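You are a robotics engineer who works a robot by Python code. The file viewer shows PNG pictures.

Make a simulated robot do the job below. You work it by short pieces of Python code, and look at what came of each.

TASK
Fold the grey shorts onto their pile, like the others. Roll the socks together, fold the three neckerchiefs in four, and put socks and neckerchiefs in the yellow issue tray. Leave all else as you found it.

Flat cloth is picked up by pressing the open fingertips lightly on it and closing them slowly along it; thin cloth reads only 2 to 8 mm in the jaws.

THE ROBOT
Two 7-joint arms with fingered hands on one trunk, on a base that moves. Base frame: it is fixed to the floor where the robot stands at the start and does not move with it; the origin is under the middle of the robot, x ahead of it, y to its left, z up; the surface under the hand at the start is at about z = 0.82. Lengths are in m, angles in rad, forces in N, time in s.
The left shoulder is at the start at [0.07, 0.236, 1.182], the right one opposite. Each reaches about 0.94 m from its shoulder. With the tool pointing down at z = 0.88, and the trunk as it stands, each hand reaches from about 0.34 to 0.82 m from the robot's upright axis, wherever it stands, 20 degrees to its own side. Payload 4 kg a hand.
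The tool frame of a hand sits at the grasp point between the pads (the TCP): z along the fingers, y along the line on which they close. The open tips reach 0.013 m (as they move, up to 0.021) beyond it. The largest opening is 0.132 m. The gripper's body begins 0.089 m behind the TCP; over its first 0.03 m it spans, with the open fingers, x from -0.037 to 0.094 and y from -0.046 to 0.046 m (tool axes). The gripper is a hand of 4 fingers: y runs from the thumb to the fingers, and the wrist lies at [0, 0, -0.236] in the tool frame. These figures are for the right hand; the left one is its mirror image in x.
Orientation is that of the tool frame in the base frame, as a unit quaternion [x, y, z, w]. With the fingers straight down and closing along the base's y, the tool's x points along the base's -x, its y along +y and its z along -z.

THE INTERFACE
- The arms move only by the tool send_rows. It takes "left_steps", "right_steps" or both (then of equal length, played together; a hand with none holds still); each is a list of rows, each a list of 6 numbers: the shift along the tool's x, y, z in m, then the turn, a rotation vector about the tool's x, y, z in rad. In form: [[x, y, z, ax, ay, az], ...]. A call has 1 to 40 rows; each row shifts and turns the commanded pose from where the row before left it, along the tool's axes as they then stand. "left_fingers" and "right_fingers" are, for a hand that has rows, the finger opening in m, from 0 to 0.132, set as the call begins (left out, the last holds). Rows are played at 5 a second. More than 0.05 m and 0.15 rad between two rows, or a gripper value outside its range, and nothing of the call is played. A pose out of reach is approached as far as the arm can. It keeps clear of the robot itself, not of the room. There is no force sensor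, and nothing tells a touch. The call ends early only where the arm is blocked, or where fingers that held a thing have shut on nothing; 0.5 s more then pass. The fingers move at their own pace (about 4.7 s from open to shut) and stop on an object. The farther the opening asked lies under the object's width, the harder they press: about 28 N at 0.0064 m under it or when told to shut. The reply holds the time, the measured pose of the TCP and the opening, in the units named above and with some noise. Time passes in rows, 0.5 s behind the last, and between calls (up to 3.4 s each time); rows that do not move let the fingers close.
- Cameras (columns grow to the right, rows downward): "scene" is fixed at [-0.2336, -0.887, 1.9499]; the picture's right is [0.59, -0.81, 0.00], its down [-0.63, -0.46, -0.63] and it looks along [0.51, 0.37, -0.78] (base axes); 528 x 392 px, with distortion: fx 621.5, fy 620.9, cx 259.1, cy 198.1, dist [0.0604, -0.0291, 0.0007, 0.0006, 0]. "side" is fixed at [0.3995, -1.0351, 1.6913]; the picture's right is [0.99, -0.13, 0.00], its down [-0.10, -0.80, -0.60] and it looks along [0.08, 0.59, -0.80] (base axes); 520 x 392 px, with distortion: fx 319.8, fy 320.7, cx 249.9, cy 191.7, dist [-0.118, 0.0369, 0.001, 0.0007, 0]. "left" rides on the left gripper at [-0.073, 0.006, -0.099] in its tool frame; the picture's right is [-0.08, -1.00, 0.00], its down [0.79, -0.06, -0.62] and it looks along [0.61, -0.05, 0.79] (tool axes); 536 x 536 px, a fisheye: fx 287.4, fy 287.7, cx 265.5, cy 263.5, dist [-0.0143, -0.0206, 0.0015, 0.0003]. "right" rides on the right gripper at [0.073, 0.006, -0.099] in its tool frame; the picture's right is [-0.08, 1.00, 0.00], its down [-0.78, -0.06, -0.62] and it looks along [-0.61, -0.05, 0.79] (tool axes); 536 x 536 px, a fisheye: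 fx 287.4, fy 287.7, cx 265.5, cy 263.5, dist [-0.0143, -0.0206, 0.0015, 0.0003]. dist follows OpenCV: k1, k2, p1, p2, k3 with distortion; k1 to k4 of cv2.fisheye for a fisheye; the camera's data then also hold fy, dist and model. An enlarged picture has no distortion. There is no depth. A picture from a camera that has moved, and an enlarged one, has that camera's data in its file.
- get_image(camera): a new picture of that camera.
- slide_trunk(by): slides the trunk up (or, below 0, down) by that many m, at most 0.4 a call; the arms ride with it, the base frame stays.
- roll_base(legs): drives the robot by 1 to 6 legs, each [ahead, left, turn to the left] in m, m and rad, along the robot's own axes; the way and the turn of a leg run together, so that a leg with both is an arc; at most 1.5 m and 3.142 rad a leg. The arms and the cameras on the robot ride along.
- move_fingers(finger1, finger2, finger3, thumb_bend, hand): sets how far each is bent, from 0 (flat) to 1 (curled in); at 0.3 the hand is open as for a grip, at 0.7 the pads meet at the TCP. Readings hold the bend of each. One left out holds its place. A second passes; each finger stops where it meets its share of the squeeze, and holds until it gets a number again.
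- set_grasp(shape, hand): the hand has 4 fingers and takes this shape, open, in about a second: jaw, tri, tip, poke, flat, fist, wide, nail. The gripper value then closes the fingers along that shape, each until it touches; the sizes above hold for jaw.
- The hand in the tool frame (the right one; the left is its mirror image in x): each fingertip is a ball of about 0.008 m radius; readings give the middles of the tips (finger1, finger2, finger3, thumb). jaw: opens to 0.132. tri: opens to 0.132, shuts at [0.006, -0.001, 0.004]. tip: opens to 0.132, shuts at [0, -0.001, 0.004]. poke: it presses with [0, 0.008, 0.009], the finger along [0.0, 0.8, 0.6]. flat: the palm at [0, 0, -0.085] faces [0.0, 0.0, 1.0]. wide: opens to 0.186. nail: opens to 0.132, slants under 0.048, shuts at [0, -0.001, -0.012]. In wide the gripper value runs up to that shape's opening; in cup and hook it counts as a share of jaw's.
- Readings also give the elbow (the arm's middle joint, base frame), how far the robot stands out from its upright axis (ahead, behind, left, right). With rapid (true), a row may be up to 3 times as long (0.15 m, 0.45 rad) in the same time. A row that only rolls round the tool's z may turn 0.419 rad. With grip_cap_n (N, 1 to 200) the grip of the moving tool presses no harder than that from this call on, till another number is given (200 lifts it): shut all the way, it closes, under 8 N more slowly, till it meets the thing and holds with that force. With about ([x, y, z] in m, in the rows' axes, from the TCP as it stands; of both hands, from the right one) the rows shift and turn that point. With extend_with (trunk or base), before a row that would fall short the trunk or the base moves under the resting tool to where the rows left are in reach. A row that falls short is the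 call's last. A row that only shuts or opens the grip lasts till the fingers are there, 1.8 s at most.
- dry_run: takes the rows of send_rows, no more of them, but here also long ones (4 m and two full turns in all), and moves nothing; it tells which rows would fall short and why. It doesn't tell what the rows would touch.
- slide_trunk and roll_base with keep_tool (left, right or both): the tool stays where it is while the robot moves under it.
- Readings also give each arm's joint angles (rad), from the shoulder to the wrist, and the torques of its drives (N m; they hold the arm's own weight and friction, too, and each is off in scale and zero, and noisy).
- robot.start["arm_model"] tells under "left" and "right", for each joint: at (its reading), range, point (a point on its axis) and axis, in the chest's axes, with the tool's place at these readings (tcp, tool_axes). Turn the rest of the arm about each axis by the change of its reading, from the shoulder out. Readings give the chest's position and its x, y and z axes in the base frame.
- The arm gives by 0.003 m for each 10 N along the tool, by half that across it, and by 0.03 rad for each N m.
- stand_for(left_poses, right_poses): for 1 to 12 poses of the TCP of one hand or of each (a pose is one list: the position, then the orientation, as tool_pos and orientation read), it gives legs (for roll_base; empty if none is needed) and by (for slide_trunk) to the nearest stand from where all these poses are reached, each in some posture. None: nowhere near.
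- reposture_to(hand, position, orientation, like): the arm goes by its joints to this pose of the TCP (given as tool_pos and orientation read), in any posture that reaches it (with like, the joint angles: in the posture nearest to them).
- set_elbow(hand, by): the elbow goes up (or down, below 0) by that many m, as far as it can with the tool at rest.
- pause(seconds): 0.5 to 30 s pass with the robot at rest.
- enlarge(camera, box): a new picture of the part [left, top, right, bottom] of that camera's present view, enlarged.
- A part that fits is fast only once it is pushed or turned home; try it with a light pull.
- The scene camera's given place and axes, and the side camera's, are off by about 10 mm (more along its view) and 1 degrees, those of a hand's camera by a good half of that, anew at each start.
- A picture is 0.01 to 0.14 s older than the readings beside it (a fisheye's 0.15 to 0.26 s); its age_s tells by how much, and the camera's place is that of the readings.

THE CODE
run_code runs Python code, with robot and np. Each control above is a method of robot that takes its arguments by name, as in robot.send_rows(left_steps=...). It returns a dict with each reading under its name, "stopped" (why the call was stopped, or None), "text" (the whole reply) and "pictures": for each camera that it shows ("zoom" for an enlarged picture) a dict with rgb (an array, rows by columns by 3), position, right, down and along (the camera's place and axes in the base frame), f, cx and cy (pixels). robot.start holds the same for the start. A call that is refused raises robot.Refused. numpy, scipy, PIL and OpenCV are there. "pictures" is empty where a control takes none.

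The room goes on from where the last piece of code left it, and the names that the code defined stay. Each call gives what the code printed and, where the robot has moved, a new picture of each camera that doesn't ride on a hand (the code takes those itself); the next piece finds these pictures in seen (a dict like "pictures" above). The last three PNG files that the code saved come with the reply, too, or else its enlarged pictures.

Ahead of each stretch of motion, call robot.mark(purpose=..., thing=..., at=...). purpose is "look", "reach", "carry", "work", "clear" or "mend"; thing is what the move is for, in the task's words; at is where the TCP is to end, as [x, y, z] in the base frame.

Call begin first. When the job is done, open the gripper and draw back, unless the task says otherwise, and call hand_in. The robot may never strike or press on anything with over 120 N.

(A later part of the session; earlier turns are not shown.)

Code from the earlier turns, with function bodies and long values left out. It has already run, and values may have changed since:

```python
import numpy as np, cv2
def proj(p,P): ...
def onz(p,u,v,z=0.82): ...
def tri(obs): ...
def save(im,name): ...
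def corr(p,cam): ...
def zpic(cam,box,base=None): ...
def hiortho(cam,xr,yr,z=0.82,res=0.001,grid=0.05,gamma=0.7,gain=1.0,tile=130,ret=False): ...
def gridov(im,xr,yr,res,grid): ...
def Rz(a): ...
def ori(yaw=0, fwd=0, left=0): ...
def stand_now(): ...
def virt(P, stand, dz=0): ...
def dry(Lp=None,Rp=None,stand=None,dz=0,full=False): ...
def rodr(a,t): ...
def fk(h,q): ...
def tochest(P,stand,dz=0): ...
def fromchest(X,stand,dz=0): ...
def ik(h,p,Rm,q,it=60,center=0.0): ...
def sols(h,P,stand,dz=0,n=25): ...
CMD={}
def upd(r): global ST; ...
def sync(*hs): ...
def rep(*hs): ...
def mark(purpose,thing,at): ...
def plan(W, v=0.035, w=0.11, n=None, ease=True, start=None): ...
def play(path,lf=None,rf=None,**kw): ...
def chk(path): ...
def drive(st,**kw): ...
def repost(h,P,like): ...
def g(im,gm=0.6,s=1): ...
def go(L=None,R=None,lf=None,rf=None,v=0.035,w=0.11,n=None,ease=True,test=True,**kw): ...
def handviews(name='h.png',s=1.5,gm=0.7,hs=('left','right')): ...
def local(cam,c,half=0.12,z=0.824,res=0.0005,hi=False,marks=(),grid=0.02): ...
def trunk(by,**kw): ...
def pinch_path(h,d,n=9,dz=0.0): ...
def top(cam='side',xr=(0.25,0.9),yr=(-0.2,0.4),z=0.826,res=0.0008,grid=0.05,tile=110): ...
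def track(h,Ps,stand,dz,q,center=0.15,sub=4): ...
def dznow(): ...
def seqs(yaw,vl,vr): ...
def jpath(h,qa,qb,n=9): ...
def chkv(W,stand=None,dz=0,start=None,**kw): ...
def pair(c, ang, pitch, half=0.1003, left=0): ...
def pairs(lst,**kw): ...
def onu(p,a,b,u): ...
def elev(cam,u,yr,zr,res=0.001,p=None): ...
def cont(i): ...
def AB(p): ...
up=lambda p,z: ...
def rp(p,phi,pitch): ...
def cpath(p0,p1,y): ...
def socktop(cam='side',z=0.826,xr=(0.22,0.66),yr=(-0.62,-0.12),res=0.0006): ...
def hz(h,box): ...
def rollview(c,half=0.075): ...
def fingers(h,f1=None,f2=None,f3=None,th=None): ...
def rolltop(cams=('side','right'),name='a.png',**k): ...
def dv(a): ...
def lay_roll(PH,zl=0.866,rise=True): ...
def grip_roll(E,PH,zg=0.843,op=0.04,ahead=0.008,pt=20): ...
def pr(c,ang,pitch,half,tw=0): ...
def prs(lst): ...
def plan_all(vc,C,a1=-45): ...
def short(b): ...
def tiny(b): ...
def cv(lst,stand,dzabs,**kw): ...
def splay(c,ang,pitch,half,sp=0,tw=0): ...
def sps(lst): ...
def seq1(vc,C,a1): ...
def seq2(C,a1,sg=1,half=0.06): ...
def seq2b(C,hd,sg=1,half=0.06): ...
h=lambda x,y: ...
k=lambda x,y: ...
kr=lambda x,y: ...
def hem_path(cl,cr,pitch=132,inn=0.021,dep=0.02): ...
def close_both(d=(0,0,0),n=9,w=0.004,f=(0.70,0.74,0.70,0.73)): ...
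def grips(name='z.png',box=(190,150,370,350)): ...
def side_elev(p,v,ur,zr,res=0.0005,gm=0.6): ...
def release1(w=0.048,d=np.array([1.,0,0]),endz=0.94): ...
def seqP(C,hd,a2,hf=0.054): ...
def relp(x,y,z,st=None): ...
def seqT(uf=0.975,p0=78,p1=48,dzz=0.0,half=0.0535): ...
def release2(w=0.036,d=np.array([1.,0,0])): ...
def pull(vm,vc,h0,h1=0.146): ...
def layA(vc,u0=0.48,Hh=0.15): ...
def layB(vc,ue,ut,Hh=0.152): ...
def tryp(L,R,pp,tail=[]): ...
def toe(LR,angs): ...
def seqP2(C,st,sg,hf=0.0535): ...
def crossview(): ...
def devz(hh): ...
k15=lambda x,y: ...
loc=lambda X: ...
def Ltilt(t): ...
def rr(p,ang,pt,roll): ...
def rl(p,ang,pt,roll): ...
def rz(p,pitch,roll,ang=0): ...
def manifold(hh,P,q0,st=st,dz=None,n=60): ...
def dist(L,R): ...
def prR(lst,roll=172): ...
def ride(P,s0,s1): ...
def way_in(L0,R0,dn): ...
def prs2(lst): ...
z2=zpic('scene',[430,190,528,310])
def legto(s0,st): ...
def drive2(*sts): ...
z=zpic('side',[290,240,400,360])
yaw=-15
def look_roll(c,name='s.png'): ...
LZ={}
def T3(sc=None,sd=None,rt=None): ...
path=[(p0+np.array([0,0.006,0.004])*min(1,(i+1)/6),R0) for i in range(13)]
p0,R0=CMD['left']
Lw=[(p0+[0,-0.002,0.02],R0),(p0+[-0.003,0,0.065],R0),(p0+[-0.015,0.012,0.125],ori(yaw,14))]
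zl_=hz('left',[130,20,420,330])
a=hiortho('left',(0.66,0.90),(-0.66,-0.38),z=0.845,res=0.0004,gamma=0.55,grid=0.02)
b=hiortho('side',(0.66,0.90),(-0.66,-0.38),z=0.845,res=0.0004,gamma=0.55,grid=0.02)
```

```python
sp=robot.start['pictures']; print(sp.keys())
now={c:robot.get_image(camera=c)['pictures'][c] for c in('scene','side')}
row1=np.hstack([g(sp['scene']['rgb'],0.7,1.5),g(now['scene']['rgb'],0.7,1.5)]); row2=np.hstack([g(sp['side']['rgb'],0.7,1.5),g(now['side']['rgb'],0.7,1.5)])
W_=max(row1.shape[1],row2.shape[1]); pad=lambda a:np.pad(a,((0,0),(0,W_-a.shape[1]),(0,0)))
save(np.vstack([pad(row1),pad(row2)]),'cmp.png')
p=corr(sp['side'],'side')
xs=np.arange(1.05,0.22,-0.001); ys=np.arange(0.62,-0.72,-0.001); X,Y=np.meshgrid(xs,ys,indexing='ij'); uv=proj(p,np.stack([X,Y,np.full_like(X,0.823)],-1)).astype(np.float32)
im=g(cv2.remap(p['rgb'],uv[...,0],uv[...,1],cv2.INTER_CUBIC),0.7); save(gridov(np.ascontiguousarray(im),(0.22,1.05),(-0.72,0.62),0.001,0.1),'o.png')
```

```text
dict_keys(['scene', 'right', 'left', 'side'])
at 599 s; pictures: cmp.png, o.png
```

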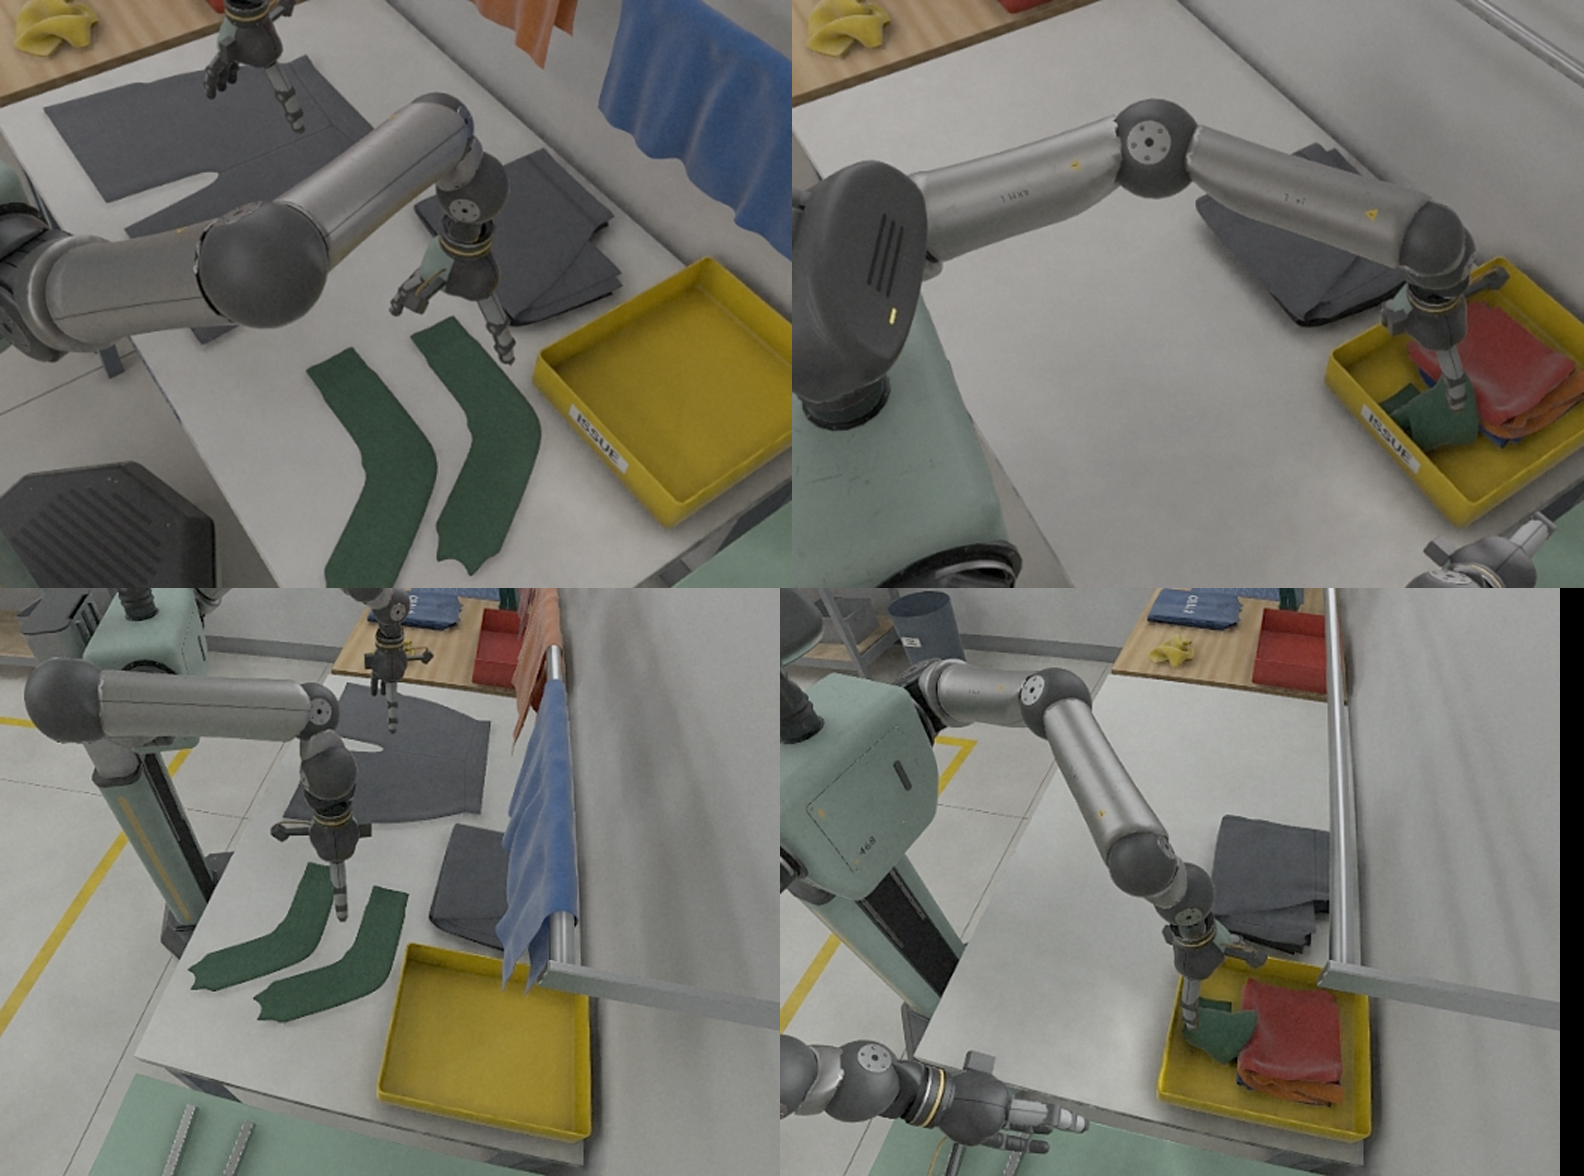

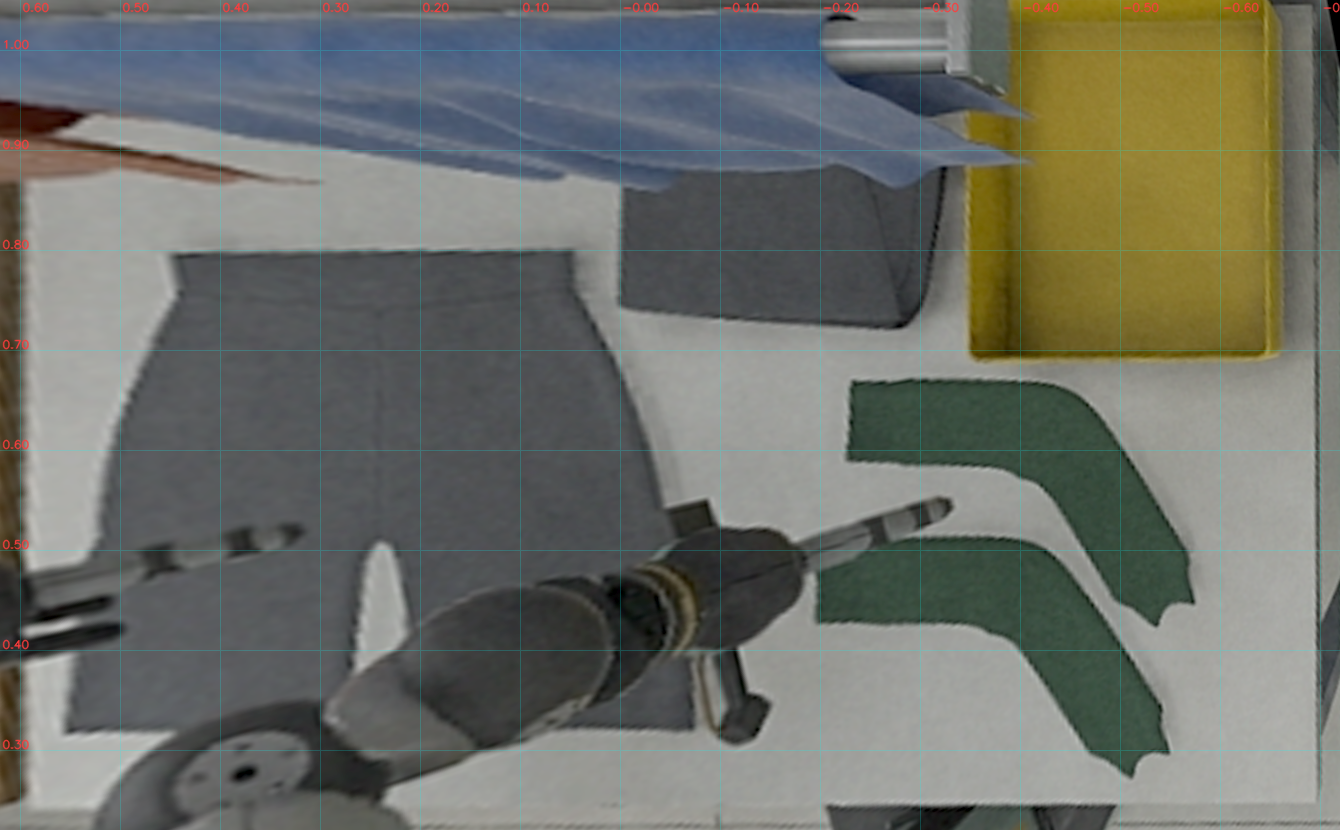

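```python
Lw=[(np.array([0.66,-0.38,1.04]),Rz(-75)@ori(90,15)),(np.array([0.52,-0.13,1.07]),Rz(-25)@ori(90,35))]
pR,RR=CMD['right']
Rw=[(pR+[-0.02,0,0.01],RR),(pR+[-0.05,0.0,0.025],RR)]
mark('clear','socks',Lw[-1][0])
r=go(Lw,Rw,0.122,0.122,v=0.04,w=0.13); rep()
a=hiortho('side',(0.62,1.08),(-0.72,0.08),z=0.85,res=0.0007); save(a,'a.png')
z2=zpic('scene',[255,80,528,360]); save(g(z2['rgb'],0.6,2.0),'c.png')
z=zpic('side',[240,225,410,380]); save(g(z['rgb'],0.6,2.0),'s.png')
```

```text
NOT MOVED ['left hand would fall short: row 14 (row 14: joint 4 at its end (1 is at the shoulder); short by 0.018 m and 0.052 rad; the last pose is in reach with the trunk moved by -0.05 m; with extend_with the robot looks for a place from which the rows are in reach)']
Traceback (most recent call last):
  File "code221", line 5, in <module>
    r=go(Lw,Rw,0.122,0.122,v=0.04,w=0.13); rep()
  File "code19", line 7, in go
    if bad!=['every row is in reach']: print('NOT MOVED',bad); raise RuntimeError('dry run')
                                                               ^^^^^^^^^^^^^^^^^^^^^^^^^^^^^
RuntimeError: dry run
at 599 s; pictures: scene, side
```

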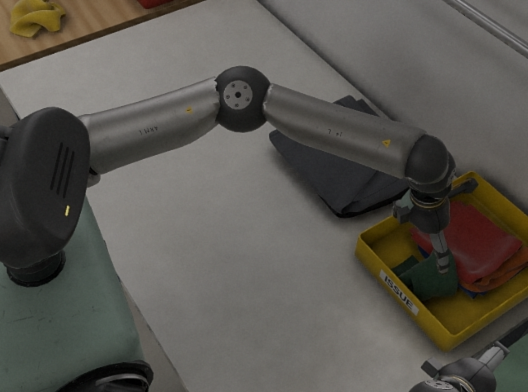

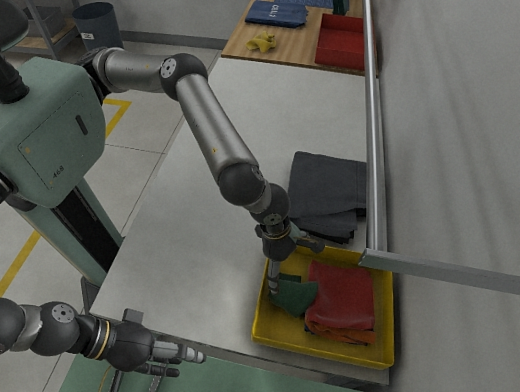

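```python
Lw=[(np.array([0.67,-0.39,1.04]),Rz(-80)@ori(90,12)),(np.array([0.56,-0.17,1.07]),Rz(-45)@ori(90,18))]
mark('clear','socks',Lw[-1][0])
r=go(Lw,Rw,0.122,0.122,v=0.04,w=0.13); rep()
a=hiortho('side',(0.62,1.08),(-0.72,0.08),z=0.85,res=0.0007); save(a,'a.png')
z2=zpic('scene',[255,80,528,360]); save(g(z2['rgb'],0.6,2.0),'c.png')
z=zpic('side',[240,225,410,380]); save(g(z['rgb'],0.6,2.0),'s.png')
```

```text
left p [ 0.56  -0.169  1.07 ] dev [0.2 1.1 0. ] rot [-0.004 -0.002 -0.   ] w 0.122 q [ 2.48  1.18 -2.09  2.19 -1.34  0.35 -1.19] elb [0.31 0.12 1.32]
right p [ 0.55  -0.759  1.075] dev [-0.2  1.   0.4] rot [-0.001 -0.004 -0.003] w 0.1222 q [ 2.19  1.44 -1.89  2.35 -1.04 -0.21 -0.98] elb [ 0.11 -0.98  1.24]
at 603 s; pictures: scene, side, a.png, c.png, s.png
```

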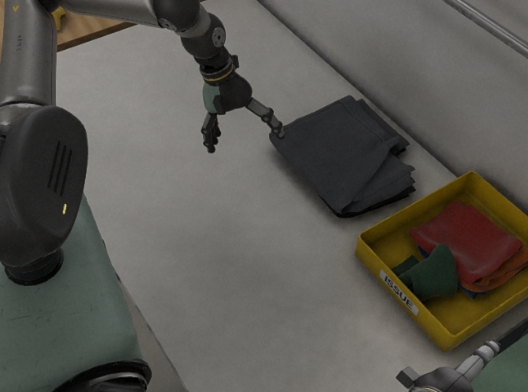

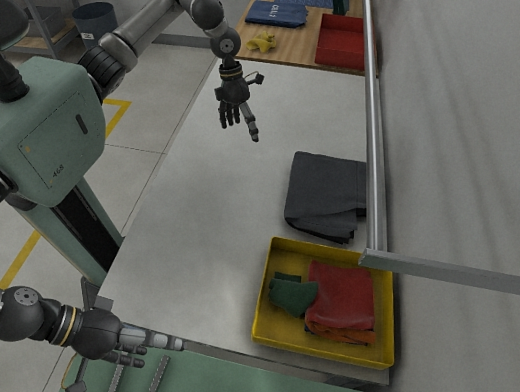

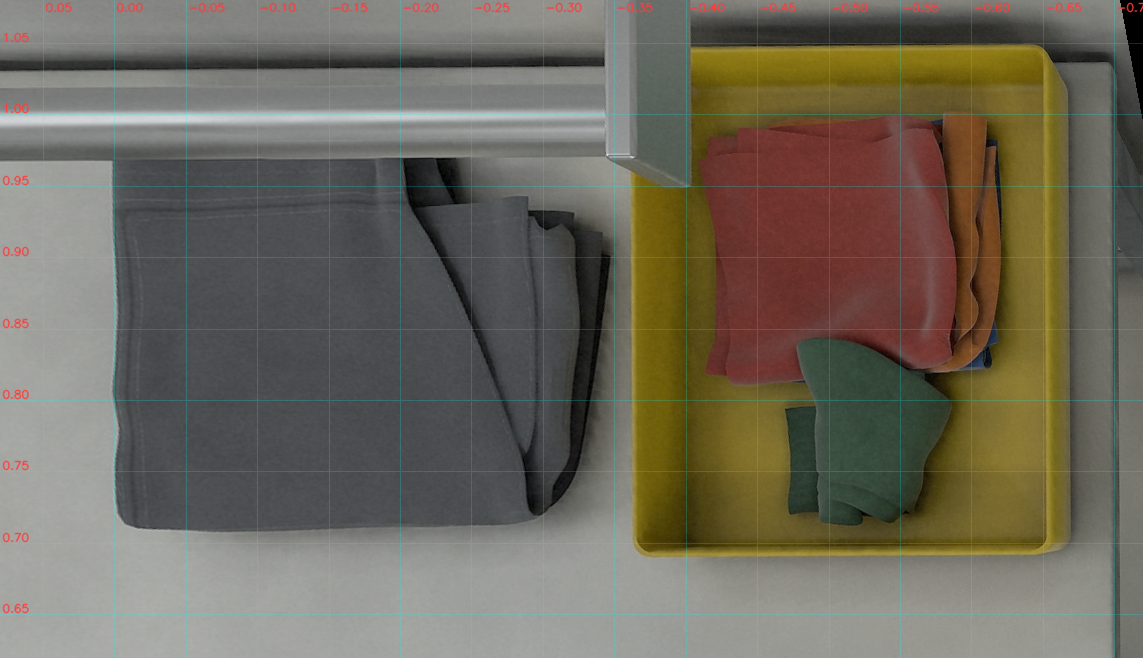

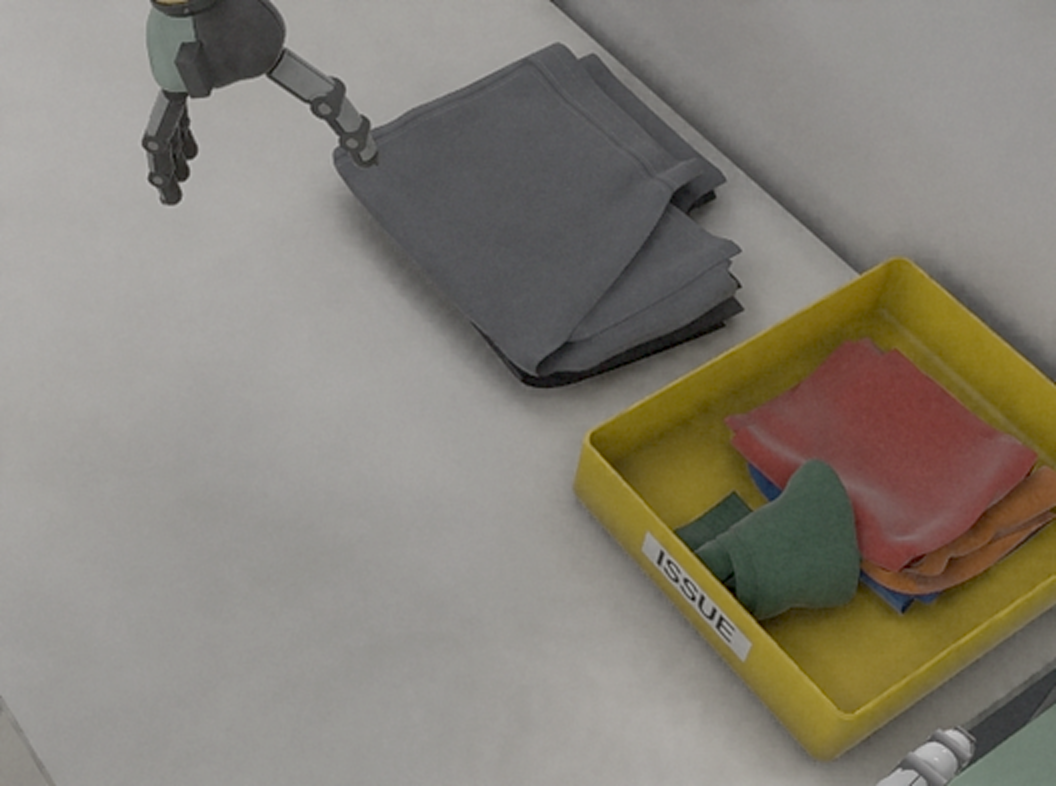

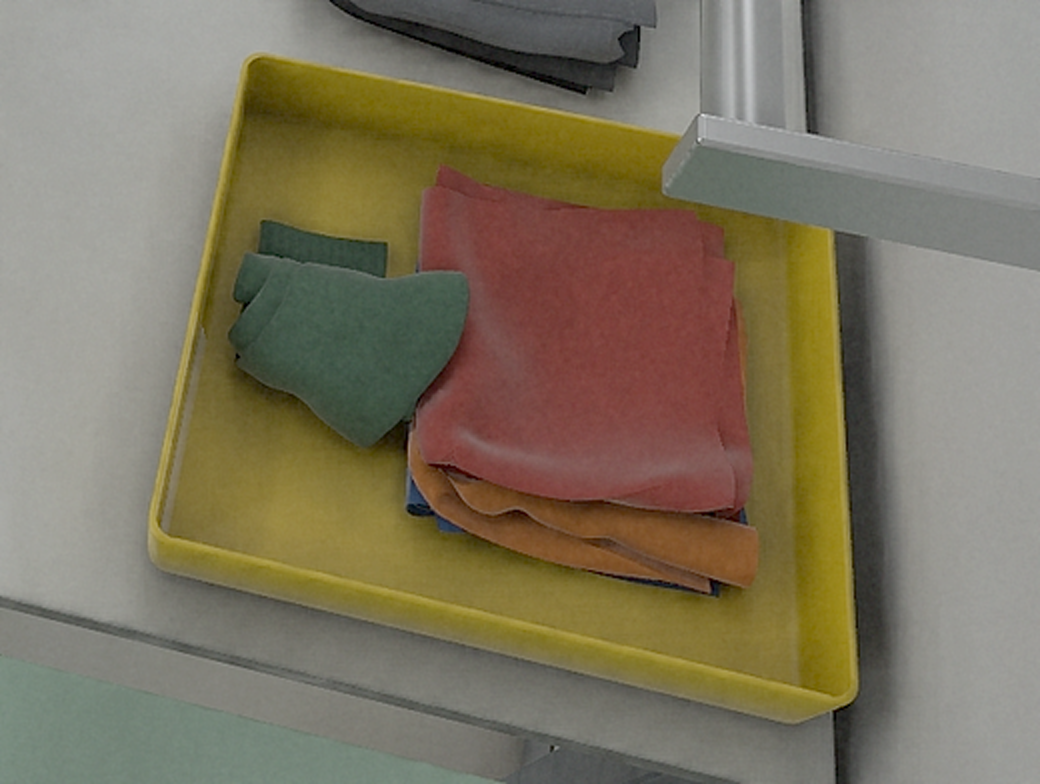

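Request:
hand_in()

```text
Handed in.
```

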